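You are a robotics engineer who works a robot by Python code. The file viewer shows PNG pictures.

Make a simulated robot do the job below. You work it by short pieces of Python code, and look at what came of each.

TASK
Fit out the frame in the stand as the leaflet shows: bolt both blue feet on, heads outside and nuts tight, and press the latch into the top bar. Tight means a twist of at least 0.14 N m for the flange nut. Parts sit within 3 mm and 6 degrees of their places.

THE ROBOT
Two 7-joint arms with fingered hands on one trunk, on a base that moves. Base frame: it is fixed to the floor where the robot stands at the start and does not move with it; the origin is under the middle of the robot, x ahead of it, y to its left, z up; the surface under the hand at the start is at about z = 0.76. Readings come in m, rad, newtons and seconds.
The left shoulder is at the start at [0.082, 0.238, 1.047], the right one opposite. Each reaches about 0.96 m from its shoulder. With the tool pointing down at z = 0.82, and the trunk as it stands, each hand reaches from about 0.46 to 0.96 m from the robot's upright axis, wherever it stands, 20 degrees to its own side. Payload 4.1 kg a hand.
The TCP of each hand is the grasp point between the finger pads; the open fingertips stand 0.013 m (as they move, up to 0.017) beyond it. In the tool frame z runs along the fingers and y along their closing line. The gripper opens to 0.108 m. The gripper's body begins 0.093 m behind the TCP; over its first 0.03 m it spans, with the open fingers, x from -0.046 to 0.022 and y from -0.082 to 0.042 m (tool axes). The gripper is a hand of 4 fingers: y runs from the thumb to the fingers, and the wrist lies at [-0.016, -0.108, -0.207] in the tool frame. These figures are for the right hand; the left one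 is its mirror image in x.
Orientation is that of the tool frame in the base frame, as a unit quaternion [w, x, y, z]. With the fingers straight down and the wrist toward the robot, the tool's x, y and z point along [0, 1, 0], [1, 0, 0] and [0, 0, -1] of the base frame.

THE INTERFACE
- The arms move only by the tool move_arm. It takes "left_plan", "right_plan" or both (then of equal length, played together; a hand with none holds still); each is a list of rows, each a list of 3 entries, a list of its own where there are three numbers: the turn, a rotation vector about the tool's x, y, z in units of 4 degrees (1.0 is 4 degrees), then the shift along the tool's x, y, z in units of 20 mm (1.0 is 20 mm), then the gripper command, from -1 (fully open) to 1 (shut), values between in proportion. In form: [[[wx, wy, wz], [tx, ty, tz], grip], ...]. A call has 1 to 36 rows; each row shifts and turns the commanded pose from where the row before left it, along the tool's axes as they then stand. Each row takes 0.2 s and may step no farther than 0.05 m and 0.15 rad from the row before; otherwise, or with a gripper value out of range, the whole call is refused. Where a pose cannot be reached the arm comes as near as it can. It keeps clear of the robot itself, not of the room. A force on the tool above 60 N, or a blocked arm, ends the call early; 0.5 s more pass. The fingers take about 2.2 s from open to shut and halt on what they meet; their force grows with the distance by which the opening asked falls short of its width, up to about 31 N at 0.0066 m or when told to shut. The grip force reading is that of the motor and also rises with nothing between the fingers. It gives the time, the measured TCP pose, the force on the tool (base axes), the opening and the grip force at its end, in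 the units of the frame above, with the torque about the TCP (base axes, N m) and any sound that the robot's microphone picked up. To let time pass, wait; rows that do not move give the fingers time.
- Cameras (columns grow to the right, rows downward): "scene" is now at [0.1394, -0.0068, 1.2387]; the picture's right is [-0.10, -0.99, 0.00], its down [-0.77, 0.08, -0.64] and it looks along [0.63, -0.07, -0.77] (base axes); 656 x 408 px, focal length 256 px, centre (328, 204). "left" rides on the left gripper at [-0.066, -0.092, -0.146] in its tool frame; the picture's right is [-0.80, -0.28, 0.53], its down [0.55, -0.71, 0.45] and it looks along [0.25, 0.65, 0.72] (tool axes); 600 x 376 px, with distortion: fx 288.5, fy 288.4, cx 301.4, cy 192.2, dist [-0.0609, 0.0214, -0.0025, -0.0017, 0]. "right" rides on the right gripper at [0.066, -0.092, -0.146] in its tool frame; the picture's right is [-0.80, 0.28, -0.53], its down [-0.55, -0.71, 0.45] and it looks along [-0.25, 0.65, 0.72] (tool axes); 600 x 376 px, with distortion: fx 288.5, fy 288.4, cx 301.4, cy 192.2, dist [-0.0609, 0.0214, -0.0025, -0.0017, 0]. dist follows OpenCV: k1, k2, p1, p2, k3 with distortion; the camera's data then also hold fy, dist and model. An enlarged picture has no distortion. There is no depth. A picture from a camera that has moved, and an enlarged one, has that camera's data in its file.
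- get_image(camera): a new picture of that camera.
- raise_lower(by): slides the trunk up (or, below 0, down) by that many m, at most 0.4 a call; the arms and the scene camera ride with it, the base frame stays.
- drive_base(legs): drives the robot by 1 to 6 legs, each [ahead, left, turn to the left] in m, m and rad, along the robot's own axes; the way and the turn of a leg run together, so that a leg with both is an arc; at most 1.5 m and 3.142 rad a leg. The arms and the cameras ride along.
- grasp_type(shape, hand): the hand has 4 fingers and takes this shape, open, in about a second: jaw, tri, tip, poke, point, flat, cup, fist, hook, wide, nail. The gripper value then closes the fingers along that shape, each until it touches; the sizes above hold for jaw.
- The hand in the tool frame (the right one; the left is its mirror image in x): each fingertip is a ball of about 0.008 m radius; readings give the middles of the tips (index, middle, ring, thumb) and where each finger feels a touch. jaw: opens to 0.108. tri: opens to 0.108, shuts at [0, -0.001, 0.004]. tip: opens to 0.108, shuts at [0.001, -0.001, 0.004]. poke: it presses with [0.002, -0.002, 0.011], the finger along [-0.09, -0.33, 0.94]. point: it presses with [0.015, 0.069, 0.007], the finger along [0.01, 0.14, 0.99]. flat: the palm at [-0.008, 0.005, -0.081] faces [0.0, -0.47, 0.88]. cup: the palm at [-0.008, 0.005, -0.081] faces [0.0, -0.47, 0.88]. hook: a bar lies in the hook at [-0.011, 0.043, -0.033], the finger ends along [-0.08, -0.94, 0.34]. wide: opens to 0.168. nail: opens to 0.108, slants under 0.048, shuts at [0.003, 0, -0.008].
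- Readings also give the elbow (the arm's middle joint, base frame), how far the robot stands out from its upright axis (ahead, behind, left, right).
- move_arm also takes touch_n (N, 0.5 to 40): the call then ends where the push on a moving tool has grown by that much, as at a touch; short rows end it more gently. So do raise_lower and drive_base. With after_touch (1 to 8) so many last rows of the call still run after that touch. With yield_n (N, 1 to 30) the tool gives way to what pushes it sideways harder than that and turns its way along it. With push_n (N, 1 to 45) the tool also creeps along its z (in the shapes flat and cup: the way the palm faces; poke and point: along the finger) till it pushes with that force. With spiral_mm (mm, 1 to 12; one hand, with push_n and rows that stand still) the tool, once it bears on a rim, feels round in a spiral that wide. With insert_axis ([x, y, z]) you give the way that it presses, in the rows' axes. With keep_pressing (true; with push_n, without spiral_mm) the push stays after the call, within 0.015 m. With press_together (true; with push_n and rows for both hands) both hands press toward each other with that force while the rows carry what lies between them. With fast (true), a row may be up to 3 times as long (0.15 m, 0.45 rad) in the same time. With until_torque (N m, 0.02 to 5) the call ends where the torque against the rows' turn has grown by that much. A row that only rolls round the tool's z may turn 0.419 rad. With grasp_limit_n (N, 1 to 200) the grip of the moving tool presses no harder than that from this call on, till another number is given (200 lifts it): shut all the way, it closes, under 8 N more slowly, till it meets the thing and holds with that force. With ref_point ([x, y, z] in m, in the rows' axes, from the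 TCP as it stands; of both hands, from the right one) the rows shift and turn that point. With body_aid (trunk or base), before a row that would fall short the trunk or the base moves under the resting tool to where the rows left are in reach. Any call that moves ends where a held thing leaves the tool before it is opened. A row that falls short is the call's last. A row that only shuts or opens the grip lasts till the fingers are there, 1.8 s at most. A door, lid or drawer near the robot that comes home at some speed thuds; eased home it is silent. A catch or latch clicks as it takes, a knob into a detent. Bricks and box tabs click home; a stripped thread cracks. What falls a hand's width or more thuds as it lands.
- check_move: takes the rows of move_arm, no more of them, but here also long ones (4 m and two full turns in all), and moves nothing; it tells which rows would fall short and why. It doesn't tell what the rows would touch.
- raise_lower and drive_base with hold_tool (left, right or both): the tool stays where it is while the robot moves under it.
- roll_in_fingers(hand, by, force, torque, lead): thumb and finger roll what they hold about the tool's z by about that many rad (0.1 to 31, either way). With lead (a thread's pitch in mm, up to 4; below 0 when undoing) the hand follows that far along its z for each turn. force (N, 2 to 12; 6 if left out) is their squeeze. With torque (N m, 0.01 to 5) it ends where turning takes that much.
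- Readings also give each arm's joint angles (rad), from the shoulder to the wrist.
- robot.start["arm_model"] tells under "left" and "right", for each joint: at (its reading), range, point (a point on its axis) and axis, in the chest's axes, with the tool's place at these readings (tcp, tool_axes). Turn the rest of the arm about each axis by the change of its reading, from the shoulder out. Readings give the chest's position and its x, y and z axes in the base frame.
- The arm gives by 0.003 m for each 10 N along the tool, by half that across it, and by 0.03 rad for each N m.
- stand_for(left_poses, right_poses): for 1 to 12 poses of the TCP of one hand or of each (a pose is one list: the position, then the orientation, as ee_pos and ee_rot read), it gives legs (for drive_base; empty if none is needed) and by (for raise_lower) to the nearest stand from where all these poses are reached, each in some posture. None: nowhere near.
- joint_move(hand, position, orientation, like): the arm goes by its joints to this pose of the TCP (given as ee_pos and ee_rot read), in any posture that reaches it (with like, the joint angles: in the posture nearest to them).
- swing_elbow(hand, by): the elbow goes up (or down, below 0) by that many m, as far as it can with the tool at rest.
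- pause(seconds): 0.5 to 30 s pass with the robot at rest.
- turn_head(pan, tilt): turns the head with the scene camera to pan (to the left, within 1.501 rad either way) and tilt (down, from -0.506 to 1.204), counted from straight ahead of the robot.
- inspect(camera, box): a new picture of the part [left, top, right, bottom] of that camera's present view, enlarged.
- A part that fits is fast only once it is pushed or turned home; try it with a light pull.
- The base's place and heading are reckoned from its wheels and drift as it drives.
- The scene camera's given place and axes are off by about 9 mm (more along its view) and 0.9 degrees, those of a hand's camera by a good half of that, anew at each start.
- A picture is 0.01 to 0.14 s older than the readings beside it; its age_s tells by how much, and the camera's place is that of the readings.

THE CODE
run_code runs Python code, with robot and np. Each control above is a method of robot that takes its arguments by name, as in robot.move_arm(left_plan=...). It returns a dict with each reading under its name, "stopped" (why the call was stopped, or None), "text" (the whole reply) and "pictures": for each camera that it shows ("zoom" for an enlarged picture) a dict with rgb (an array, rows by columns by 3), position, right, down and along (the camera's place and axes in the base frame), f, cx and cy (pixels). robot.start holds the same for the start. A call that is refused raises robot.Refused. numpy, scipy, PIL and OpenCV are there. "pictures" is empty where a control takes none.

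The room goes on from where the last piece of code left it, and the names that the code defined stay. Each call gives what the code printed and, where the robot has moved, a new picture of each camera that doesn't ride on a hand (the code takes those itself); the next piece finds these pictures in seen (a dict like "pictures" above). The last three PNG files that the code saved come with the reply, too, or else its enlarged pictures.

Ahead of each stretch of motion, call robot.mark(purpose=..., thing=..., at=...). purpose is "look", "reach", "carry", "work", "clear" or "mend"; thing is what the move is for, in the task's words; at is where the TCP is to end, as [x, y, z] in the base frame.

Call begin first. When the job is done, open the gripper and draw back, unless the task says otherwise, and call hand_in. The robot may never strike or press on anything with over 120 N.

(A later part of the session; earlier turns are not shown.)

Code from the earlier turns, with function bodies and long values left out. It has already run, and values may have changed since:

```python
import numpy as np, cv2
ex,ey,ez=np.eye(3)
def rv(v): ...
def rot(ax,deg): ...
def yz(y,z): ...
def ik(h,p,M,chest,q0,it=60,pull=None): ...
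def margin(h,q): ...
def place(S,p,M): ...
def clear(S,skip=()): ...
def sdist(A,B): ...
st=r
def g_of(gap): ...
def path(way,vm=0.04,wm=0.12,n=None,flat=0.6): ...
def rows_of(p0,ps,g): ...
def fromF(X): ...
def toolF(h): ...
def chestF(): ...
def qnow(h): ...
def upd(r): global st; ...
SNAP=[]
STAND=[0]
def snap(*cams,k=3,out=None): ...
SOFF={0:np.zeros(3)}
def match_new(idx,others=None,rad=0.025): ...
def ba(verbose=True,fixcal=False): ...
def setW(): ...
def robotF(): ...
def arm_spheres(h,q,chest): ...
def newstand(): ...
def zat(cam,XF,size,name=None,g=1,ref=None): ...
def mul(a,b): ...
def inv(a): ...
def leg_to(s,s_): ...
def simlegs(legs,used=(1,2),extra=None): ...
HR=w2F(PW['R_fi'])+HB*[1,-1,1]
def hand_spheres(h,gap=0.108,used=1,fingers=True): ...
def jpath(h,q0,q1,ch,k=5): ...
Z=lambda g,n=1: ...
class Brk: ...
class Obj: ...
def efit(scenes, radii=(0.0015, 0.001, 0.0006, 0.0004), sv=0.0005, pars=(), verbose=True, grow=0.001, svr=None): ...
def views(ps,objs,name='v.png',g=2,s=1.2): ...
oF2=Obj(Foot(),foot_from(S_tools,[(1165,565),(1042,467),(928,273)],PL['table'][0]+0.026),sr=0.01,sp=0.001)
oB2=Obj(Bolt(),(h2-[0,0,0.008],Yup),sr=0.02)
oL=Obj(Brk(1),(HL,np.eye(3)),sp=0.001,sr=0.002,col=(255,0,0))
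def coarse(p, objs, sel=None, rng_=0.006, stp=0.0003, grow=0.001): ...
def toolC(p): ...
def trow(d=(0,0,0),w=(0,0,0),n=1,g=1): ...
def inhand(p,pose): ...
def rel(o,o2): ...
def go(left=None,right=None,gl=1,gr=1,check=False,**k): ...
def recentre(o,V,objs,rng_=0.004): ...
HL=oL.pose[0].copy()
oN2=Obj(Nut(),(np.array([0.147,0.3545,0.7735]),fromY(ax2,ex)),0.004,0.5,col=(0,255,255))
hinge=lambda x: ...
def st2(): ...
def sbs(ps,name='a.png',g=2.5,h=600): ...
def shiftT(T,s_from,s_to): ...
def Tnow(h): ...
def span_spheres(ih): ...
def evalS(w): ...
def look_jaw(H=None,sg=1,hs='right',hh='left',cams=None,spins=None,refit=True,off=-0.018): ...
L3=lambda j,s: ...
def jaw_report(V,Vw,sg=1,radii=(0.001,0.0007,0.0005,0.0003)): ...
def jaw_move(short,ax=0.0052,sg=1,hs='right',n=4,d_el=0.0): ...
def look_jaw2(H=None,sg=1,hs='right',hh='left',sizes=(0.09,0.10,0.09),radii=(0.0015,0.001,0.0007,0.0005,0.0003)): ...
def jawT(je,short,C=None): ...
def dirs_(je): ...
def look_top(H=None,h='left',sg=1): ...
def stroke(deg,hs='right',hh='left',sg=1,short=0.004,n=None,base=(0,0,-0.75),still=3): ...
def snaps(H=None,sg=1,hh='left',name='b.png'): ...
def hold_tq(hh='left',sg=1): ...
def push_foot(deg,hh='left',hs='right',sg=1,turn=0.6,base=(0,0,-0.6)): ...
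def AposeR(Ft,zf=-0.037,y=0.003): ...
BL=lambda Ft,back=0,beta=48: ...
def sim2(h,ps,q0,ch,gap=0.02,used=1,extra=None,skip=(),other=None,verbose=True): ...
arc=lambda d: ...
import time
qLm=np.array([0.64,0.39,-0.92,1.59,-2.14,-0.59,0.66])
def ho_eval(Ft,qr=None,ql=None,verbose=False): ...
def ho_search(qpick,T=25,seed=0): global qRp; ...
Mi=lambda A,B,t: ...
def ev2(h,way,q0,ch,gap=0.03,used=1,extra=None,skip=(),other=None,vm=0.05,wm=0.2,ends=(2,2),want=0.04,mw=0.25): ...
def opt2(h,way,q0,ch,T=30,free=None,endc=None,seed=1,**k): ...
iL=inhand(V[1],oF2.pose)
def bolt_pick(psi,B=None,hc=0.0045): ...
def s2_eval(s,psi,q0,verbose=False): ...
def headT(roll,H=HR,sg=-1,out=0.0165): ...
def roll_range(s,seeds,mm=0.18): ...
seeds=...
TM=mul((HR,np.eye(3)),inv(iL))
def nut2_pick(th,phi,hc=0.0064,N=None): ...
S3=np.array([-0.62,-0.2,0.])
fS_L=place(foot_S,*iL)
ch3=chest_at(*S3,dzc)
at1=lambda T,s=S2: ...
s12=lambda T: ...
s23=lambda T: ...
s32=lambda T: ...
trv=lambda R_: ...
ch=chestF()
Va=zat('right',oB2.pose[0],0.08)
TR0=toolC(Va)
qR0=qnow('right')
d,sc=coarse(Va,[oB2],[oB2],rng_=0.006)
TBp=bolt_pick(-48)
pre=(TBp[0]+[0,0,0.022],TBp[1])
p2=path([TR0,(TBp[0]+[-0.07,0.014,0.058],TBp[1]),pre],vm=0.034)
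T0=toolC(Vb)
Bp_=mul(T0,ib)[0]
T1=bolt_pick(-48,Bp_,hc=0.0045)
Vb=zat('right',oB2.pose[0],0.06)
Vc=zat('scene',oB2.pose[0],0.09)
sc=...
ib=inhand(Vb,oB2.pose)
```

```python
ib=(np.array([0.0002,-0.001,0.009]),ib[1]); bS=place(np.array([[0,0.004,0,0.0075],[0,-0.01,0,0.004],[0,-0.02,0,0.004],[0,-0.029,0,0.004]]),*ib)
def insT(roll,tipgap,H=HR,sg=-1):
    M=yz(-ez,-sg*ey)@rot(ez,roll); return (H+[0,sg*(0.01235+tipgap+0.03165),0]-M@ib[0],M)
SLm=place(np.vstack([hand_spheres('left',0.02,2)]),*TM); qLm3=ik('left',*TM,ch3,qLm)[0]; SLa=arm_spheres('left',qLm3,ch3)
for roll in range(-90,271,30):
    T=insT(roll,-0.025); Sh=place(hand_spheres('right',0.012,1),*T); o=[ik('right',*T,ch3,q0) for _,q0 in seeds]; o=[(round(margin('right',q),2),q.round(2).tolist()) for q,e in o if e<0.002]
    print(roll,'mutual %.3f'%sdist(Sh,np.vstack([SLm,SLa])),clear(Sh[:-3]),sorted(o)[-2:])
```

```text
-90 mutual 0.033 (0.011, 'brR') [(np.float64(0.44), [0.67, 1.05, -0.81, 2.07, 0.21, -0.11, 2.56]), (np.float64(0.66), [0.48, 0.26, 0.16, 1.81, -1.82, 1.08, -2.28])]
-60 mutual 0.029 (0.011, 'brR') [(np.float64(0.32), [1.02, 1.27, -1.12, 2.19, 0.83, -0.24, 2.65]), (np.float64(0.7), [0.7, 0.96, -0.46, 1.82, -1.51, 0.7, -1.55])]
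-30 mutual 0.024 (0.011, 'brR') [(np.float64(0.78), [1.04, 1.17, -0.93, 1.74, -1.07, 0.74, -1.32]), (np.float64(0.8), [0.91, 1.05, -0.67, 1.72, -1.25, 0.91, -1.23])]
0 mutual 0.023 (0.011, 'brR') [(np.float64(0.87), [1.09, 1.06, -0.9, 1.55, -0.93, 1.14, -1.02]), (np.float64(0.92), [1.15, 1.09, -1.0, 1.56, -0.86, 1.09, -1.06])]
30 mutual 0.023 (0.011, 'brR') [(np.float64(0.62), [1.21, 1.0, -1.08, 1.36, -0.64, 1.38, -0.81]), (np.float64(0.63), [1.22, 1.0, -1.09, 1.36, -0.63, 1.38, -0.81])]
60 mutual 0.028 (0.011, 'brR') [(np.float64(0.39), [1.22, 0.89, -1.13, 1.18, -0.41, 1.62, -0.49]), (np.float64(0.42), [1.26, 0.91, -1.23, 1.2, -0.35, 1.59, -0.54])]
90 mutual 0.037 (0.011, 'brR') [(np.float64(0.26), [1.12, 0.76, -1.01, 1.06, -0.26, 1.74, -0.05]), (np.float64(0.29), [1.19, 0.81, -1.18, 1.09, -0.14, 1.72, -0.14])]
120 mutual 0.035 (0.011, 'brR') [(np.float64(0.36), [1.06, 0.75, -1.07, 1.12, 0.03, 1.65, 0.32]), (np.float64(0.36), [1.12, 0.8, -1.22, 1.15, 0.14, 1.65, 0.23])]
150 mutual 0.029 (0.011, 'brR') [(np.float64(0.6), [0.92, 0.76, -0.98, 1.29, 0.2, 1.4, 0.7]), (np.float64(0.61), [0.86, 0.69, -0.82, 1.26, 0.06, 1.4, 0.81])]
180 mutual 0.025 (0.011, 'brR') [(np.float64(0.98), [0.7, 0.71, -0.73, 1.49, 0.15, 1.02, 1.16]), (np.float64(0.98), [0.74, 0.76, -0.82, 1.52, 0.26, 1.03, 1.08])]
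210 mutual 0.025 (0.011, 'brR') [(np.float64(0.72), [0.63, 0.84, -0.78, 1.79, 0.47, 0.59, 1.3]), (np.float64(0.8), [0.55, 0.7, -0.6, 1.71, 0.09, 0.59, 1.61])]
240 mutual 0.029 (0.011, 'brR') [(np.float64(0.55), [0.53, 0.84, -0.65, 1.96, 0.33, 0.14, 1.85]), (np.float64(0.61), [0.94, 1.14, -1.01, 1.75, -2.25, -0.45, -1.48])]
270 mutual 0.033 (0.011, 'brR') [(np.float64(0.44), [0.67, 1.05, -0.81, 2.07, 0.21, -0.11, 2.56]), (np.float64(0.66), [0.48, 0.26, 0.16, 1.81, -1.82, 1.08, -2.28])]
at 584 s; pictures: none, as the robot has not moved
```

```python
TR0=toolC(Vb); TL0=Tnow('left'); qR0=qnow('right'); qL0=qnow('left'); ch=chestF(); S2=np.array(robotF())
s23=lambda T:shiftT(T,tuple(S2),tuple(S3)); s32=lambda T:shiftT(T,tuple(S3),tuple(S2))
for roll in (0,-45,-90):
    Ti=insT(roll,0.015); Tt3=(Ti[0]+[-0.13,-0.02,0.0],Ti[1]); Tt=s32(Tt3)
    w=[TR0,(TR0[0]+[0,0,0.04],TR0[1]),(np.array([0.02,0.41,0.90]),Mi(TR0[1],Tt[1],0.15)),(np.array([-0.15,0.35,0.96]),Mi(TR0[1],Tt[1],0.55)),Tt]
    R_=sim2('right',path(w,vm=0.04,wm=0.13),qR0,ch,0.012,1,bS,skip=('bolt2','tray','nut2')); R4=sim2('right',path([Tt3,Ti,insT(roll,-0.025)],n=8),R_[-1]['q'],ch3,0.012,1)
    print('   ',roll_range(tuple(S3),[(roll,R4[-1]['q'])]))
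TLt3=(TM[0]+[-0.10,0.01,-0.01],TM[1]); TLt=s32(TLt3); qLt=ik('left',*TLt3,ch3,qLm3)[0]; print(qL0.round(2),qLt.round(2),qLm3.round(2))
jp=jpath('left',qL0,qLt,ch,5); print([j[0].round(3) for j in jp])
for w in ([TL0,TLt],[TL0,jp[1],jp[2],jp[3],TLt]):
    RL=sim2('left',path(w,n=20),qL0,ch,0.02,2,fS_L); sim2('left',path([TLt3,TM],n=5),RL[-1]['q'],ch3,0.02,2)
```

```text
right n 20 err 0.0001 margin 0.21 arm (0.074, 'footL', 0) hand (0.035, 'latch', 0) obj (0.018, 'table', 0) body 0.220 mutual 9.000 maxdq 0.26 q end [ 1.44  1.59 -1.26  2.26  2.51 -0.78  2.24]
right n 8 err 0.0001 margin 0.29 arm (0.147, 'brR', 7) hand (0.011, 'brR', 7) obj (9.0, '', 0) body 0.345 mutual 9.000 maxdq 0.12 q end [ 1.49  1.23 -1.29  1.87  2.43 -0.85  2.26]
    [(60, [-36, 24], 0, [1.5, 1.22, -1.3, 1.89, 2.42, -0.82, 2.29])]
right n 19 err 0.0146 margin 0.02 arm (0.074, 'footL', 0) hand (0.036, 'latch', 0) obj (0.018, 'table', 0) body 0.220 mutual 9.000 maxdq 0.56 q end [ 1.57  1.7  -1.88  2.49  0.72  0.02  2.98]
right n 8 err 0.0002 margin 0.02 arm (0.151, 'brR', 7) hand (0.011, 'brR', 7) obj (9.0, '', 0) body 0.327 mutual 9.000 maxdq 0.16 q end [ 1.58  1.34 -1.77  2.16  0.91 -0.01  2.94]
    []
right n 20 err 0.0267 margin 0.02 arm (0.074, 'footL', 0) hand (0.036, 'latch', 0) obj (0.018, 'table', 0) body 0.220 mutual 9.000 maxdq 0.33 q end [ 0.24  1.26 -0.53  2.33 -0.23 -0.02  2.96]
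right n 8 err 0.0002 margin 0.05 arm (0.154, 'brR', 7) hand (0.011, 'brR', 7) obj (9.0, '', 0) body 0.347 mutual 9.000 maxdq 0.11 q end [ 0.69  1.06 -0.85  1.99 -0.18 -0.03  2.96]
    []
[-0.03  0.91 -0.34  2.17 -1.14  0.83 -0.12] [ 0.43  0.46 -0.94  1.86 -2.14 -0.57  0.49] [ 0.63  0.44 -0.92  1.61 -2.14 -0.61  0.69]
[array([-0.255,  0.506,  0.83 ]), array([-0.178,  0.473,  0.816]), array([-0.13 ,  0.434,  0.831]), array([-0.122,  0.389,  0.871]), array([-0.16 ,  0.341,  0.92 ])]
left n 20 err 0.0001 margin 0.12 arm (0.255, 'clL', 19) hand (0.128, 'footL', 19) obj (0.119, 'footL', 19) body -0.060 mutual 9.000 maxdq 0.10 q end [-0.13 -0.28 -0.44  1.83 -1.1   0.62 -1.13]
left n 5 err 0.0000 margin 0.09 arm (0.081, 'clR', 4) hand (0.007, 'legR', 4) obj (9.0, '', 0) body -0.056 mutual 9.000 maxdq 0.07 q end [ 0.15 -0.31 -0.27  1.58 -1.03  0.63 -1.15]
left n 20 err 0.0001 margin 0.12 arm (0.255, 'clL', 18) hand (0.119, 'footL', 15) obj (0.108, 'footL', 14) body -0.058 mutual 9.000 maxdq 0.23 q end [-0.13 -0.28 -0.44  1.83 -1.09  0.62 -1.13]
left n 5 err 0.0000 margin 0.09 arm (0.081, 'clR', 4) hand (0.007, 'legR', 4) obj (9.0, '', 0) body -0.055 mutual 9.000 maxdq 0.07 q end [ 0.16 -0.31 -0.28  1.59 -1.02  0.62 -1.16]
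at 584 s; pictures: 1304_zoom.png
```

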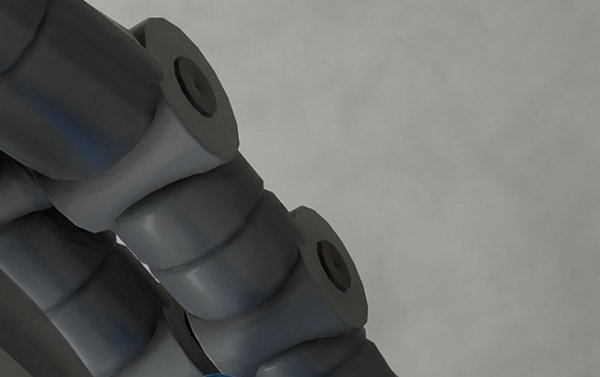

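```python
rollI=-170; Ti=insT(rollI,0.015); Tt3=(Ti[0]+[-0.115,-0.015,0.0],Ti[1]); Tt=s32(Tt3)
qRt=ik('right',*Tt3,ch3,np.array([0.7,0.71,-0.73,1.49,0.15,1.02,1.16]))[0]; print(qRt.round(2))
q1=ik('right',np.array([0.04,0.41,0.89]),TR0[1],ch,qR0)[0]; jp=jpath('right',q1,qRt,ch,4); print([j[0].round(3) for j in jp])
wR=[TR0,(TR0[0]+[0,0,0.038],TR0[1]),(np.array([0.03,0.42,0.90]),Mi(TR0[1],Tt[1],0.2)),(np.array([-0.13,0.36,0.96]),Mi(TR0[1],Tt[1],0.6)),Tt]
wR=opt2('right',wR,qR0,ch,T=25,free=[2,3],gap=0.012,extra=bS,skip=('bolt2','tray','nut2'),ends=(1,0),want=0.05,mw=0.3)
pR=path(wR,vm=0.04,wm=0.13); RR=sim2('right',pR,qR0,ch,0.012,1,bS,skip=('bolt2','tray','nut2')); R4=sim2('right',path([Tt3,Ti,insT(rollI,-0.025)],n=8),RR[-1]['q'],ch3,0.012,1); print(roll_range(tuple(S3),[(rollI,R4[-1]['q'])]))
wL=[TL0,(np.array([-0.2,0.40,0.83]),Mi(TL0[1],TLt[1],0.1)),(np.array([-0.17,0.30,0.88]),Mi(TL0[1],TLt[1],0.5)),TLt]
wL=opt2('left',wL,qL0,ch,T=25,gap=0.02,used=2,extra=fS_L,ends=(0,0),endc=lambda r:3*hinge(0.3-r['q'][1]))
RL=sim2('left',path(wL,n=len(pR)),qL0,ch,0.02,2,fS_L,other=[r['S'] for r in RR]); sim2('left',path([TLt3,TM],n=5),RL[-1]['q'],ch3,0.02,2);
```

```text
[ 0.36  0.91 -0.58  1.96  0.2   0.82  1.23]
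[array([0.04, 0.41, 0.89]), array([0.022, 0.531, 0.835]), array([-0.01 ,  0.436,  0.944]), array([-0.171,  0.248,  0.993])]
iters 73 cost 8.05 -> 6.27 [[0.15, 0.389, 0.809], [0.15, 0.389, 0.847], [0.008, 0.427, 0.902], [-0.131, 0.346, 0.93], [-0.168, 0.248, 0.997]]
right n 28 err 0.0002 margin 0.18 arm (0.073, 'footL', 0) hand (0.035, 'latch', 0) obj (0.016, 'table', 0) body 0.210 mutual 9.000 maxdq 0.32 q end [ 0.29  0.45 -0.13  1.8  -0.54  0.97  1.9 ]
right n 8 err 0.0002 margin 0.75 arm (0.037, 'table', 5) hand (0.011, 'brR', 7) obj (9.0, '', 0) body 0.212 mutual 9.000 maxdq 0.11 q end [ 0.56  0.35 -0.21  1.42 -0.53  1.03  1.78]
[(48, [-170, -122], -170, [0.56, 0.33, -0.22, 1.41, -0.54, 1.02, 1.77])]
iters 133 cost 9.84 -> 2.31 [[-0.253, 0.508, 0.829], [-0.215, 0.452, 0.853], [-0.204, 0.352, 0.921], [-0.157, 0.34, 0.924]]
left n 28 err 0.0001 margin 0.29 arm (0.245, 'table', 27) hand (0.128, 'footL', 27) obj (0.119, 'footL', 27) body 0.189 mutual -0.008 maxdq 0.12 q end [ 0.43  0.45 -0.92  1.87 -2.14 -0.55  0.5 ]
left n 5 err 0.0000 margin 0.68 arm (0.06, 'clR', 4) hand (0.007, 'legR', 4) obj (9.0, '', 0) body 0.209 mutual 9.000 maxdq 0.06 q end [ 0.63  0.44 -0.91  1.61 -2.15 -0.61  0.7 ]
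at 584 s; pictures: none, as the robot has not moved
```

```python
NN=28; pL=[TL0]*10+path(wL,n=NN-10); RL=sim2('left',pL,qL0,ch,0.02,2,fS_L,verbose=False); SLs=[r['S'] for r in RL]
def evR(w):
    ps=path(w,n=14,flat=0.6); R_=sim2('right',ps,qR0,ch,0.012,1,bS,('bolt2','tray','nut2'),[SLs[min(NN-1,2*i+1)] for i in range(14)],verbose=False); A=lambda k:np.array([r[k][0] for r in R_]); q=R_[-1]['q']
    return 4*sum(np.linalg.norm(b[0]-a[0]) for a,b in zip(w,w[1:]))+0.3*trv(R_)+10*hinge(0.28-min(r['m'] for r in R_))+300*max(r['e'] for r in R_)+60*hinge(0.06-A('ca').min())+60*hinge(0.05-A('ch')[3:].min())+60*hinge(0.04-A('co')[3:].min())+80*hinge(0.04-min(r['mu'] for r in R_))+3*hinge(q[2]+0.55)+30*hinge(0.09-min(r['b'] for r in R_))
def ropt(f,way,free,T=30,seed=0):
    rs=np.random.RandomState(seed); best=list(way); cb=c0=f(best); t0=time.time(); it=0
    while time.time()-t0<T:
        w=list(best); sc=rs.choice([0.3,1,2]); it+=1
        for j in rs.choice(free,rs.randint(1,min(2,len(free))+1),replace=False): w[j]=(w[j][0]+rs.randn(3)*0.015*sc,rv(rs.randn(3)*0.12*sc)@w[j][1])
        c=f(w)
        if c<cb: best,cb=w,c
    print('iters',it,'cost %.2f -> %.2f'%(c0,cb),[w[0].round(3).tolist() for w in best]); return best
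wR[3]=(np.array([-0.12,0.35,1.0]),wR[3][1]); wR[2]=(np.array([0.02,0.43,0.92]),wR[2][1])
wR=ropt(evR,wR,[2,3],T=50)
pR=path(wR,n=NN); RR=sim2('right',pR,qR0,ch,0.012,1,bS,skip=('bolt2','tray','nut2'),other=SLs); R4=sim2('right',path([Tt3,Ti,insT(rollI,-0.025)],n=8),RR[-1]['q'],ch3,0.012,1); print(roll_range(tuple(S3),[(rollI,R4[-1]['q'])]))
print([round(float(r['mu']),3) for r in RR]); print([round(float(r['m']),2) for r in RR]); print(np.abs(np.array([np.linalg.norm(x[0])*4 for x in rows_of(TR0,pR,1)])).round(1))
```

```text
Traceback (most recent call last):
  File "code267", line 15, in <module>
    wR=ropt(evR,wR,[2,3],T=50)
  File "code267", line 7, in ropt
    rs=np.random.RandomState(seed); best=list(way); cb=c0=f(best); t0=time.time(); it=0
                                                          ~^^^^^^
  File "code267", line 4, in evR
    ps=path(w,n=14,flat=0.6); R_=sim2('right',ps,qR0,ch,0.012,1,bS,('bolt2','tray','nut2'),[SLs[min(NN-1,2*i+1)] for i in range(14)],verbose=False); A=lambda k:np.array([r[k][0] for r in R_]); q=R_[-1]['q']
ValueError: too few rows
at 584 s; pictures: none, as the robot has not moved
```

```python
def evR(w):
    try: ps=path(w,n=NN)[1::2]
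    except ValueError: return 99
    R_=sim2('right',ps,qR0,ch,0.012,1,bS,('bolt2','tray','nut2'),[SLs[min(NN-1,2*i+1)] for i in range(14)],verbose=False); A=lambda k:np.array([r[k][0] for r in R_]); q=R_[-1]['q']
    return 4*sum(np.linalg.norm(b[0]-a[0]) for a,b in zip(w,w[1:]))+0.3*trv(R_)+10*hinge(0.28-min(r['m'] for r in R_))+300*max(r['e'] for r in R_)+60*hinge(0.06-A('ca').min())+60*hinge(0.05-A('ch')[3:].min())+60*hinge(0.04-A('co')[3:].min())+80*hinge(0.04-min(r['mu'] for r in R_))+3*hinge(q[2]+0.55)+30*hinge(0.09-min(r['b'] for r in R_))
wR=ropt(evR,wR,[2,3],T=50)
pR=path(wR,n=NN); RR=sim2('right',pR,qR0,ch,0.012,1,bS,skip=('bolt2','tray','nut2'),other=SLs); R4=sim2('right',path([Tt3,Ti,insT(rollI,-0.025)],n=8),RR[-1]['q'],ch3,0.012,1); print(roll_range(tuple(S3),[(rollI,R4[-1]['q'])]))
print([round(float(r['mu']),3) for r in RR]); print([round(float(r['m']),2) for r in RR]); print(np.abs(np.array([np.linalg.norm(x[0])*4 for x in rows_of(TR0,pR,1)])).round(1))
```

```text
iters 800 cost 99.00 -> 4.03 [[0.15, 0.389, 0.809], [0.15, 0.389, 0.847], [0.065, 0.425, 0.963], [-0.063, 0.328, 1.076], [-0.168, 0.248, 0.997]]
right n 28 err 0.0002 margin 0.27 arm (0.073, 'footL', 0) hand (0.035, 'latch', 0) obj (0.016, 'table', 0) body 0.198 mutual 0.029 maxdq 0.28 q end [ 0.38  0.93 -0.61  1.97  0.25  0.82  1.19]
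right n 8 err 0.0002 margin 0.59 arm (0.071, 'table', 5) hand (0.011, 'brR', 7) obj (9.0, '', 0) body 0.308 mutual 9.000 maxdq 0.11 q end [ 0.67  0.75 -0.76  1.59  0.25  0.88  1.22]
[(480, [-458, 22], -170, [0.68, 0.73, -0.76, 1.58, 0.24, 0.87, 1.21])]
[0.184, 0.194, 0.208, 0.223, 0.223, 0.216, 0.212, 0.215, 0.224, 0.239, 0.252, 0.243, 0.224, 0.202, 0.182, 0.16, 0.137, 0.117, 0.098, 0.086, 0.073, 0.057, 0.043, 0.032, 0.029, 0.031, 0.035, 0.037]
[0.5, 0.52, 0.54, 0.59, 0.59, 0.59, 0.63, 0.69, 0.75, 0.64, 0.54, 0.46, 0.4, 0.35, 0.32, 0.29, 0.27, 0.28, 0.29, 0.31, 0.33, 0.35, 0.39, 0.43, 0.47, 0.51, 0.53, 0.55]
[0.  0.1 0.4 2.3 4.9 7.6 8.4 8.3 8.1 7.9 7.8 7.6 7.5 7.4 7.2 7.2 7.2 7.2 7.3 7.5 7.5 7.6 7.5 6.4 5.3 4.  2.7 1.3]
at 584 s; pictures: none, as the robot has not moved
```

```python
for p in pR[:6]: tip=mul(p,ib)[0]-mul(p,ib)[1][:,1]*0.03165; print((p[0]-TR0[0]).round(4)*1000,((tip-(mul(TR0,ib)[0]-mul(TR0,ib)[1][:,1]*0.03165))*1000).round(1))
print([round(float(r['ch'][0]),3) for r in RR]); print([round(float(r['co'][0]),3) for r in RR]); print([round(float(r['ca'][0]),3) for r in RR])
```

```text
[0.  0.  7.7] [-0.   0.   7.7]
[ 0.   0.  23.9] [-0.   0.  23.9]
[-0.6  0.3 45.7] [-0.6  0.3 45.7]
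[-11.    6.1  73.3] [-10.7   5.5  73.3]
[-35.   18.4 105.5] [-34.1  16.8 105.5]
[-67.   32.3 137.6] [-65.   29.5 137.7]
[0.035, 0.042, 0.057, 0.078, 0.109, 0.11, 0.115, 0.11, 0.106, 0.103, 0.098, 0.089, 0.075, 0.063, 0.054, 0.05, 0.053, 0.06, 0.07, 0.08, 0.085, 0.089, 0.094, 0.097, 0.1, 0.103, 0.106, 0.108]
[0.016, 0.032, 0.049, 0.059, 0.082, 0.118, 0.147, 0.14, 0.132, 0.123, 0.113, 0.103, 0.094, 0.086, 0.081, 0.08, 0.082, 0.085, 0.089, 0.095, 0.101, 0.108, 0.116, 0.123, 0.129, 0.134, 0.138, 0.14]
[0.073, 0.078, 0.086, 0.102, 0.119, 0.134, 0.146, 0.155, 0.157, 0.143, 0.129, 0.117, 0.109, 0.107, 0.112, 0.118, 0.126, 0.135, 0.146, 0.155, 0.157, 0.161, 0.166, 0.168, 0.171, 0.172, 0.171, 0.17]
at 584 s; pictures: none, as the robot has not moved
```

```python
pR2=[(TR0[0]+[0,0,0.003],TR0[1]),(TR0[0]+[0,0,0.011],TR0[1])]+pR[1:]; pL2=[TL0]+pL
robot.mark(purpose='carry',thing='second bolt',at=fromF(pR[-1][0]).tolist())
r=go(left=(TL0,pL2),right=(TR0,pR2),check=True); st2(); print(qnow('right'),qnow('left'),st['stands out'])
oB2.pose=mul(Tnow('right'),ib); c=oB2.pose[0]-oB2.pose[1][:,1]*0.012
V=[zat('right',c,0.08),zat('scene',c,0.12),zat('left',c,0.1)]
for p in V: p['sv']=0.002; p['dv0'],sc=coarse(p,[oB2],[oB2],rng_=0.004,grow=-0.003); print(p['dv0'],sc)
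views(V,[oB2],'a.png',g=2,s=1.1)
```

```text
every row is in reach
left gap 0.0193 grip 28.0 F [ 0.  -0.4 -0.6] T [ 0.037 -0.02   0.   ] touch [[-0.0094, 0.0118, 0.0041], [0.0076, 0.0117, 0.0037], None, [0.0009, -0.0146, 0.0027]]
right gap 0.0111 grip 7.1 F [ 0.1 -0.7  0.2] T [ 0.003 -0.01   0.02 ] touch [[0.0011, 0.0062, 0.0049], None, None, [0.0009, -0.0068, 0.0035]]
591.5 None []
[ 0.372  0.948 -0.613  1.995  0.272  0.806  1.164] [ 0.442  0.457 -0.939  1.862 -2.128 -0.567  0.49 ] [0.558, 0.289, 0.446, 0.615]
[ 0.0011  0.0009 -0.0018] 0.5442309790174016
[-0.0014 -0.0021 -0.0017] 0.6246845324901014
[ 0.0029  0.     -0.0011] 0.35442846775858533
at 592 s; pictures: scene, a.png
```

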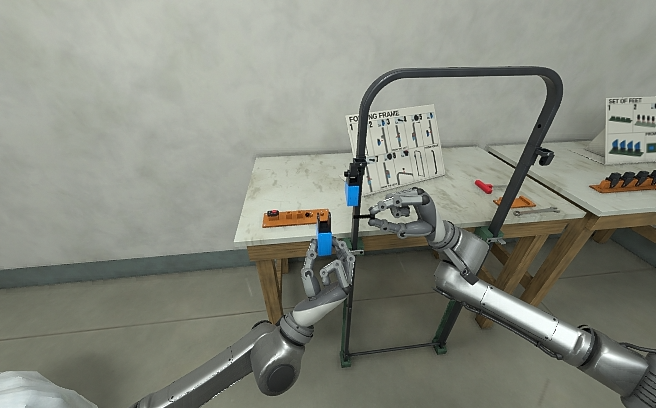

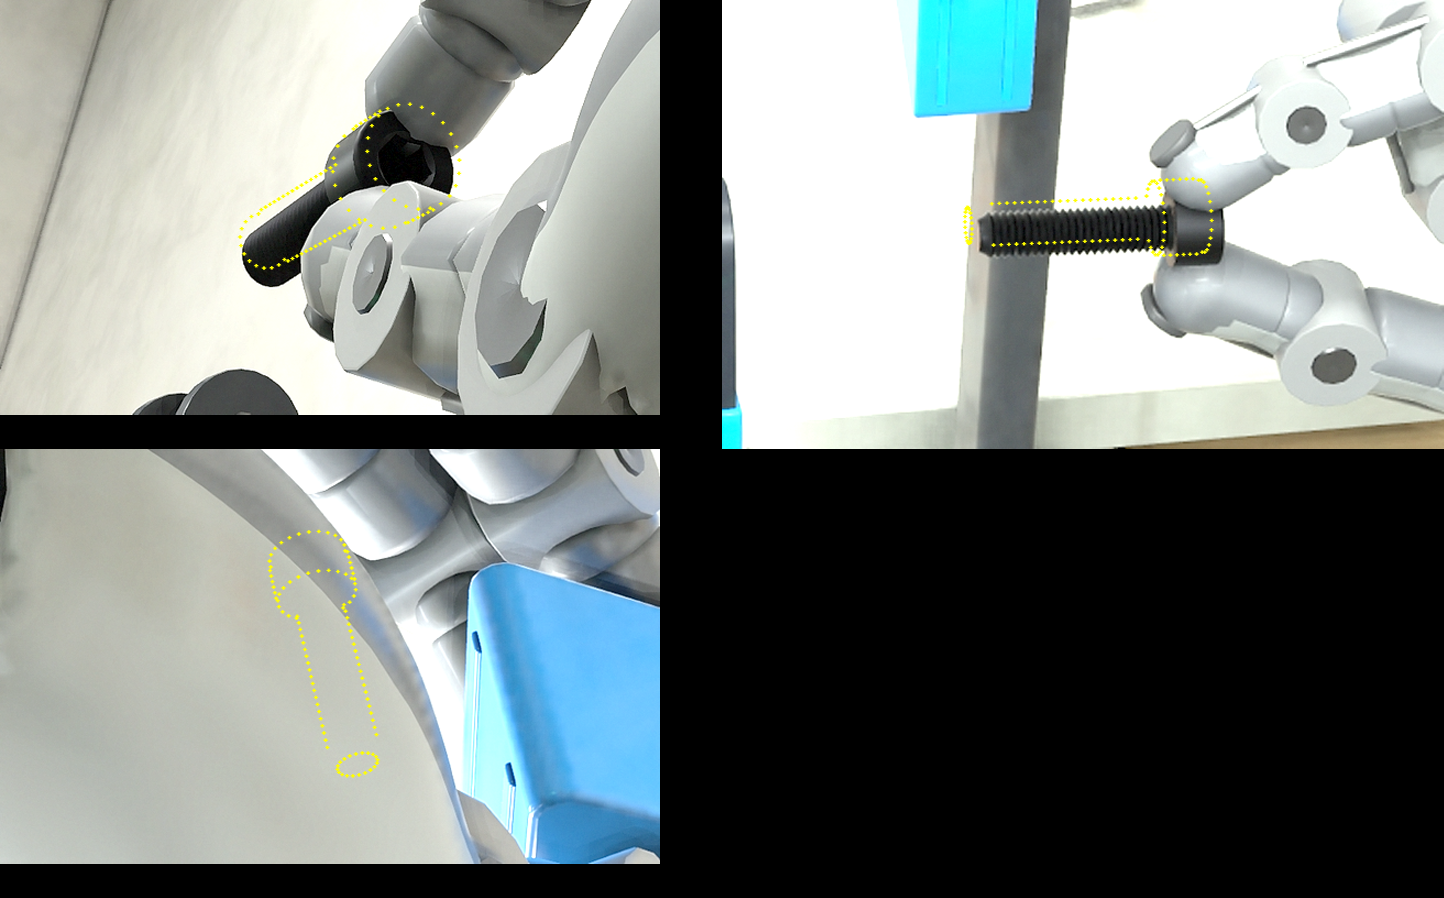

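```python
V=V[:2]; recentre(oB2,V,[oB2],0.004); oB2.sr=0.08; oB2.sp=0.003
for p in V: p['sv']=0.001; p.pop('dv0',None)
efit([(V,[oB2])],verbose=True,grow=-0.004); ib=inhand(V[0],oB2.pose); print(ib[0]*1000,ib[1][:,1]); views(V,[oB2],'b.png',g=2,s=1.0)
pN=zat('scene',oN2.pose[0],0.055); pLa=zat('scene',np.array([0.15,0.47,0.785]),0.11); pF=zat('scene',HL+[0,0,-0.03],0.2)
VN2=[pN]; VLa=[pLa]
sbs([pN,pLa,pF],'a.png',g=1.8,h=380)
legs=[leg_to(np.array(robotF()),S3)]; simlegs(legs,used=(2,1),extra={'left':fS_L,'right':bS})
```

```text
Bolt pos [-0.1698  0.2557  0.993 ] d [-1.28 -0.47 -1.3 ] rot [-0.95  0.05 -2.81] +- [0.34 4.58 0.21] n [59, 93]
views [[0.07, -0.04, -0.22], [-0.21, -0.01, 0.07]] {}
[ 0.7897 -2.7394  8.6698] [ 0.0572 -0.0155 -0.9982]
drive (0.066, 'brR', [-0.62, -0.2, 0.0]) (0.068, 'brR', [-0.63, -0.05, -0.16]) end [-0.62 -0.2   0.  ]
at 592 s; pictures: b.png, a.png
```

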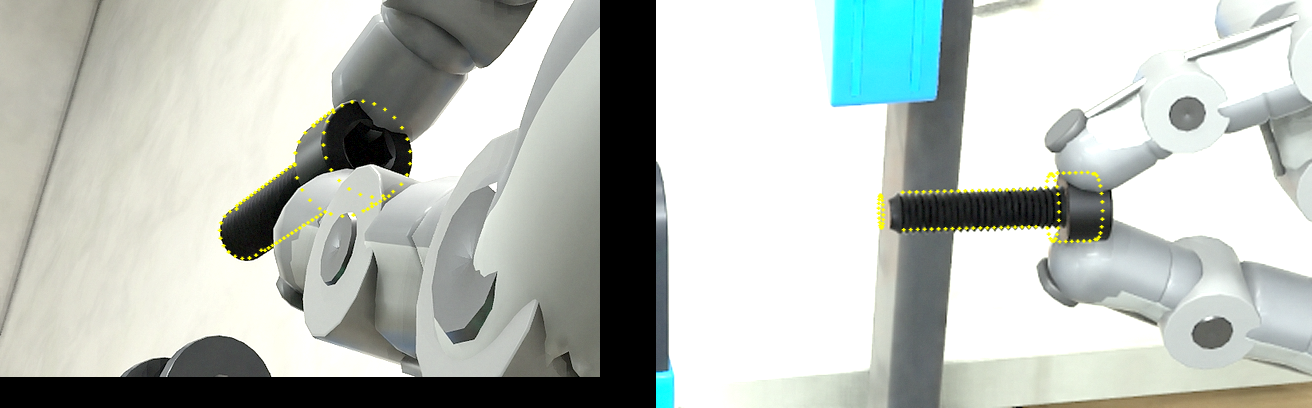

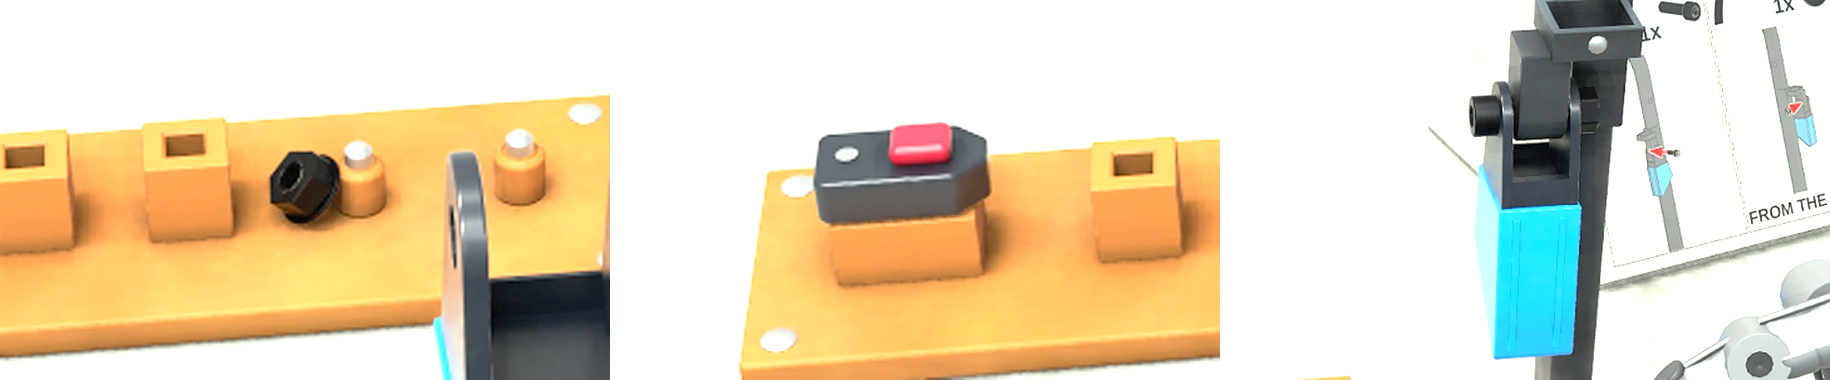

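```python
print([k for k in pN.keys()])
pN2=zat('scene',oN2.pose[0],0.04); VN2=[pN,pN2]
robot.mark(purpose='carry',thing='right blue foot and second bolt',at=fromF(TLt3[0]).tolist())
r=upd(robot.drive_base(legs=legs)); st2(); newstand(); print(robotF(),STAND)
snap('scene'); match_new([len(SNAP)-1],[1,2,3,4,6,7,8,9,10,13,15],rad=0.035); PW=ba(0); setW(); print(robotF(),SOFF)
```

```text
['position', 'right', 'down', 'along', 'f', 'cx', 'cy', 'age_s', 'rgb', 'cam', 'stand', 'st']
left gap 0.0193 grip 27.9 F [ 0.1  0.4 -0.1] T [-0.01  -0.003 -0.01 ] touch [[-0.0093, 0.0115, 0.004], [0.0086, 0.0125, 0.0042], None, [0.0012, -0.0149, 0.0028]]
right gap 0.0104 grip 7.3 F [-0.   0.4 -0.2] T [ 0.032 -0.001  0.01 ] touch [[0.0011, 0.0061, 0.0046], None, None, [0.001, -0.0059, 0.0043]]
595.5 None []
(np.float64(-0.621443241303223), np.float64(-0.18790863935978439), np.float64(-1.1023891258002327)) [5]
snap 18 scene
(18, 1, 'table', 60) (18, 1, 'leaf', 8) (18, 2, 'table', 33) (18, 2, 'leaf', 60) (18, 3, 'table', 46) (18, 3, 'leaf', 17) (18, 4, 'table', 60) (18, 4, 'leaf', 60) (18, 6, 'table', 60) (18, 6, 'leaf', 60) (18, 7, 'table', 60) (18, 7, 'leaf', 12) (18, 8, 'table', 60) (18, 9, 'table', 32) (18, 9, 'leaf', 12) (18, 10, 'table', 60) (18, 10, 'leaf', 60) (18, 13, 'table', 60) (18, 13, 'leaf', 60) (18, 15, 'table', 60) (18, 15, 'leaf', 32) 
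(np.float64(-0.6241277400991964), np.float64(-0.1828612912786573), np.float64(-0.7700816231780524)) {0: array([0., 0., 0.]), 1: array([ 0.0004, -0.0014,  0.0024]), 2: array([-0.0007, -0.0051,  0.0027]), 3: array([ 0.0012, -0.0042,  0.004 ]), 4: array([-0.0024, -0.0084,  0.0072]), 5: array([ 0.0006, -0.0037,  0.013 ])}
at 595 s; pictures: scene, snap_scene.png
```

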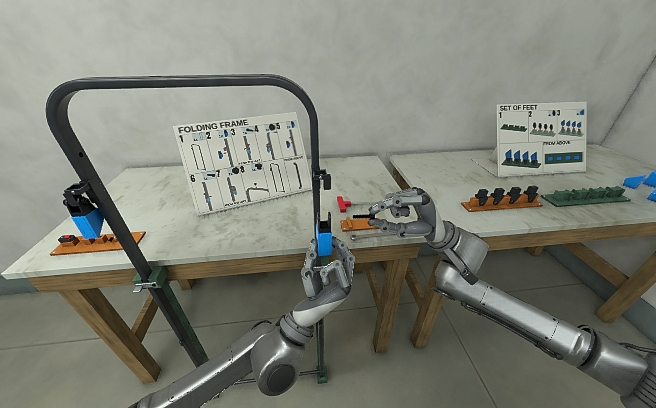

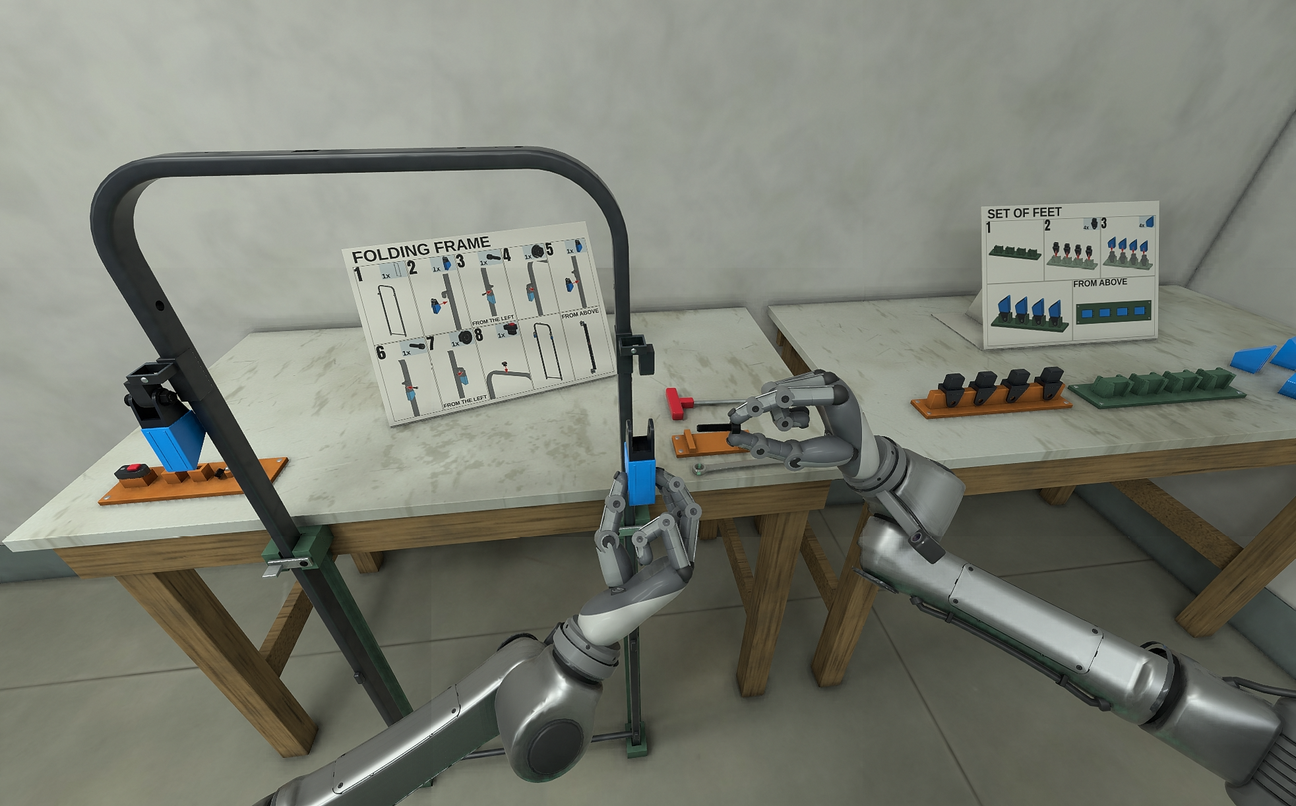

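```python
oR=Obj(Brk(-1),(HR.copy(),oL.pose[1].copy()),sp=0.003,sr=0.005,col=(255,0,0))
oF2.col=(255,255,0); oB2.col=(0,255,0); oN2.col=(0,255,255)
VR=[zat(c,HR+[0,0,0.008],0.1) for c in ('scene','left','right')]
oF2.pose=mul(toolC(VR[1]),iL); oB2.pose=mul(toolC(VR[2]),ib); O=[oR,oF2,oB2]
for p in VR: p['sv']=0.001; p['dv0'],sc=coarse(p,O,[oR],rng_=0.006); print(p['dv0'],sc)
views(VR,O,'a.png',g=2.5,s=1.1)
```

```text
[-0.0004 -0.0018 -0.0003] 0.806921461605931
[ 0.0002 -0.0011 -0.001 ] 0.7461592983316119
[ 0.0011 -0.0001 -0.0006] 0.34994724789689485
at 595 s; pictures: a.png
```

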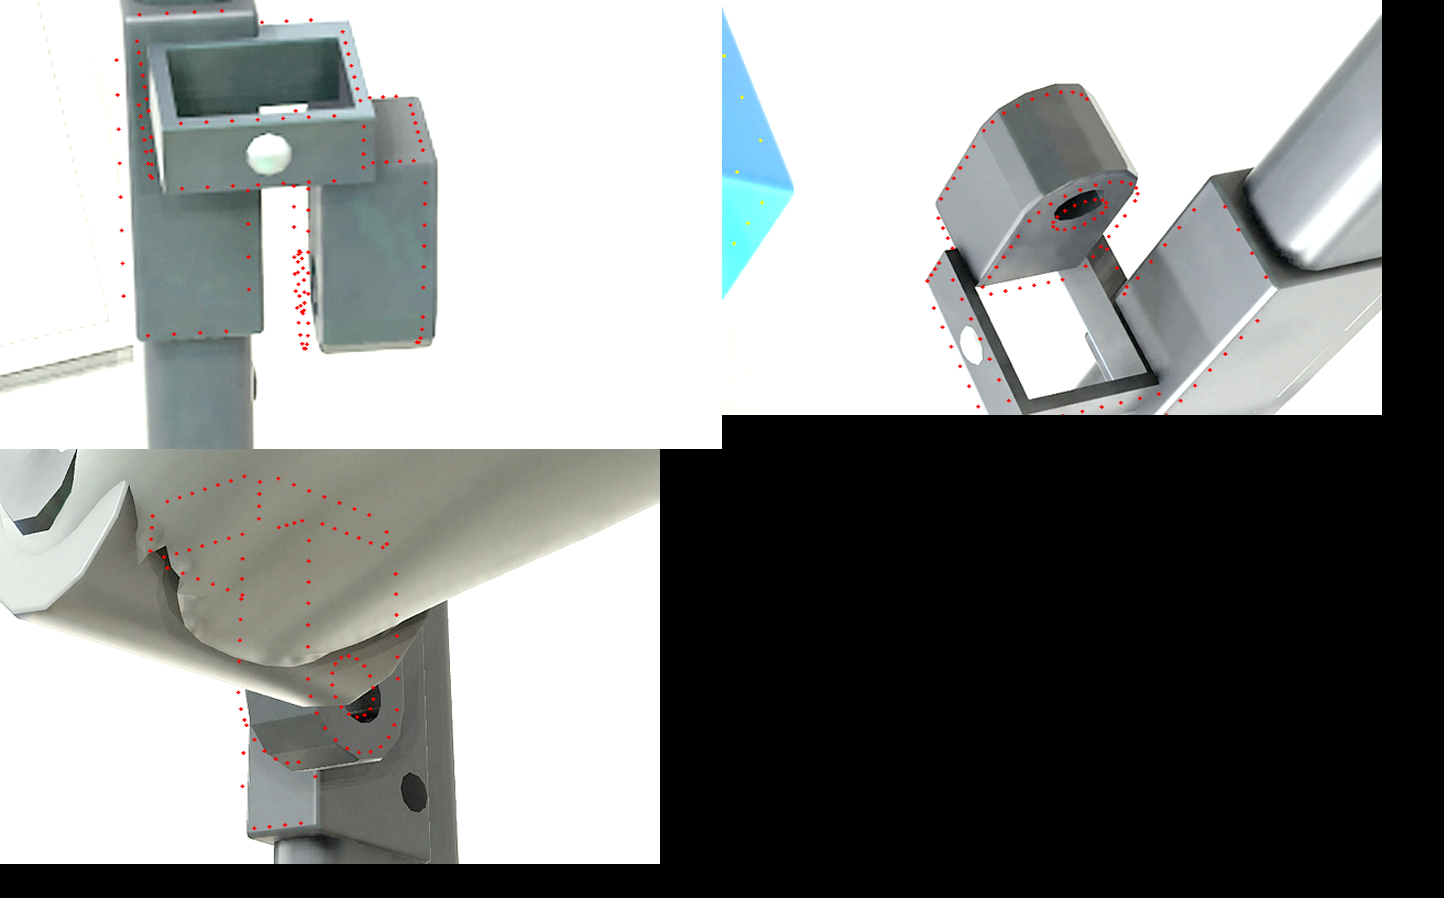

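```python
oF2.fit=False; oB2.fit=False; efit([(VR[:2],O)],grow=-0.004); oF2.fit=True; oB2.fit=True; HR=oR.pose[0].copy(); oR.sp=0.001; oR.sr=0.002
S3=np.array(robotF()); ch=chestF(); ch3=ch
TL0=toolC(VR[1]); TR0=toolC(VR[2]); qL0=qnow('left'); qR0=qnow('right')
TLa=mul((HR+[-0.029,0,-0.003],np.eye(3)),inv(iL))
def insB(tipgap,d=(0,0),ibb=None,Mref=None):
    ibb=ib if ibb is None else ibb; M=(TR0[1] if Mref is None else Mref); ax=M@ibb[1][:,1]; M=rv(np.cross(ax,-ey))@M
    return (HR+[d[0],-(0.01235+tipgap+0.03165),d[1]]-M@ibb[0],M)
TRa=insB(0.018)
pL=path([TL0,TLa],n=9); pR=path([TR0,TRa],n=9); RL=sim2('left',pL,qL0,ch,0.02,2); RR=sim2('right',pR,qR0,ch,0.012,1,bS,other=[np.vstack([r['S'],place(fS_L,*p)]) for r,p in zip(RL,pL)])
robot.mark(purpose='carry',thing='right blue foot',at=fromF(mul((HR,np.eye(3)),inv(iL))[0]).tolist())
r=go(left=(TL0,pL),right=(TR0,pR)); st2()
def look_mount(sz=(0.13,0.11,0.11),c=None,rb=True,g=2.5):
    c=HR+[-0.008,-0.012,-0.003] if c is None else c; V=[zat(k,c,s_) for k,s_ in zip(('scene','left','right'),sz)]
    oF2.pose=mul(toolC(V[1]),look_mount.iL); oB2.pose=mul(toolC(V[2]),look_mount.ib)
    for p in V: p['sv']=0.001 if p['cam']=='scene' else 0.002; p['dv0'],sc=coarse(p,O,[oR],rng_=0.004)
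    print('recentre',(recentre(oF2,V,O,0.003)*1000).round(1),(recentre(oB2,[V[0],V[2]],O,0.003)*1000).round(1) if rb else '')
    efit([(V,O)],grow=-0.004,radii=(0.0012,0.0008,0.0005,0.0003),verbose=False); views(V,O,'a.png',g=g,s=1.1)
    look_mount.iL=inhand(V[1],oF2.pose); look_mount.ib=inhand(V[2],oB2.pose); tip=oB2.pose[0]-oB2.pose[1][:,1]*0.03165
    print('foot',rel(oF2,oR),'tip',((tip-oR.pose[0])*1000).round(1),'axis',oB2.pose[1][:,1].round(3),'dv',[(p['dv']*1000).round(1).tolist() for p in V],'ib',(look_mount.ib[0]*1000).round(1),'iL',(look_mount.iL[0]*1000).round(1)); return V
look_mount.iL=iL; look_mount.ib=ib; oF2.sp=0.003; oF2.sr=0.05
V=look_mount(sz=(0.15,0.13,0.13))
```

```text
Brk pos [-0.     -0.2577  0.9958] d [ 0.31 -1.66 -0.02] rot [-0.54 -0.07 -0.05] +- [0.13 0.2  0.18] n [122, 109]
views [[-0.68, -0.14, -0.34], [0.71, -0.04, 0.34]] {}
left n 9 err 0.0002 margin 0.67 arm (0.073, 'clR', 8) hand (0.036, 'legR', 8) obj (9.0, '', 0) body 0.204 mutual 9.000 maxdq 0.03 q end [ 0.59  0.41 -0.91  1.66 -2.12 -0.59  0.61]
right n 9 err 0.0002 margin 0.55 arm (0.061, 'table', 8) hand (0.055, 'brR', 6) obj (0.024, 'brR', 7) body 0.317 mutual 0.021 maxdq 0.07 q end [ 0.73  0.83 -0.8   1.48  0.29  1.06  1.31]
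left gap 0.0192 grip 28.0 F [-0.8 -0.4 -0.7] T [-0.018  0.026  0.02 ] touch [[-0.0104, 0.0117, 0.0044], [0.008, 0.0117, 0.0043], None, [0.0012, -0.0154, 0.0027]]
right gap 0.0104 grip 6.8 F [-0.5  0.3 -0.7] T [-0.01  -0.035  0.04 ] touch [[0.001, 0.0062, 0.0037], None, None, [0.0006, -0.006, 0.0045]]
597.8 None []
recentre [ 0.5 -1.9 -1.1] [-1.6  0.8  0.8]
foot (array([-26.86,   1.  ,  -3.65]), array([0.77, 2.04, 1.27])) tip [ -1.1 -31.3   2.4] axis [-0.014 -1.     0.017] dv [[-1.3, -0.3, -0.0], [3.2, 1.6, 1.8], [2.5, 0.9, -0.6]] ib [ 0.  -1.4 10.4] iL [34.8  0.4 52.7]
at 598 s; pictures: scene, a.png
```

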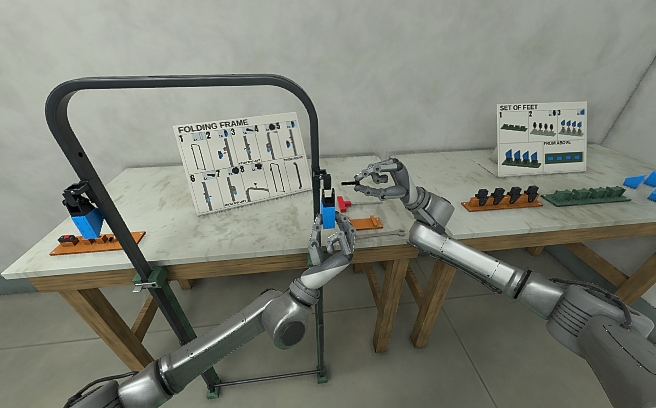

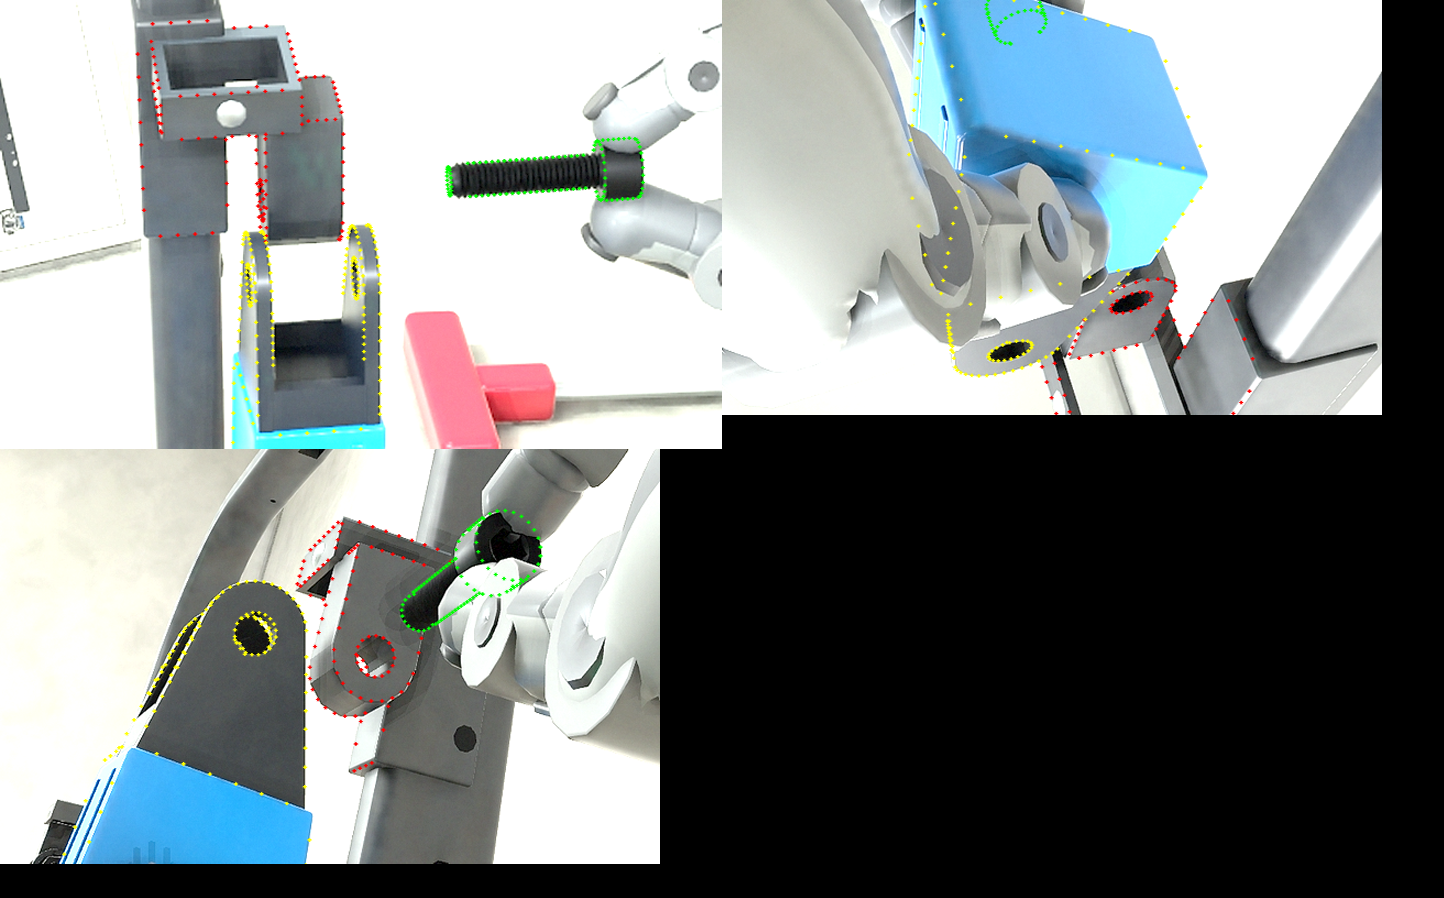

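```python
iLn=look_mount.iL; ibn=look_mount.ib
T0=mul(oF2.pose,inv(iLn)); tg=lambda d:mul((oR.pose[0]+d,oR.pose[1]),inv(iLn))
pL=path([T0,tg([-0.021,0,-0.003]),tg([-0.010,0,-0.0015]),tg([0,0,0])],n=9)
R0=mul(oB2.pose,inv(ibn)); HR=oR.pose[0].copy(); R1=insB(0.005,ibb=ibn,Mref=R0[1]); pR=[R0]*3+path([R0,R1],n=6)
r=go(left=(T0,pL),right=(R0,pR),touch_n=4); st2()
V=look_mount(sz=(0.11,0.1,0.09))
```

```text
left gap 0.0197 grip 27.6 F [0.3 0.3 0. ] T [ 0.01   0.003 -0.01 ] touch [[-0.0086, 0.0122, 0.0041], [0.0102, 0.0121, 0.0041], None, [0.0013, -0.0148, 0.0031]]
right gap 0.0104 grip 6.7 F [ 0.2 -0.4 -0.8] T [-0.01  -0.003  0.02 ] touch [[0.0005, 0.0062, 0.0043], None, None, [0.001, -0.0058, 0.0036]]
600.1 None []
recentre [-3.4 -0.  -0.7] [-1.  -3.   1.5]
foot (array([ 0.34,  0.64, -0.24]), array([-0.93, -0.83, -1.28])) tip [  0.9 -16.7  -1.4] axis [ 0.016 -1.    -0.004] dv [[-1.1, -0.5, -0.3], [3.1, 0.1, 3.4], [0.3, 2.4, -2.0]] ib [ 0.4 -1.9  9.6] iL [36.8 -0.2 53.5]
at 600 s; pictures: scene, a.png
```

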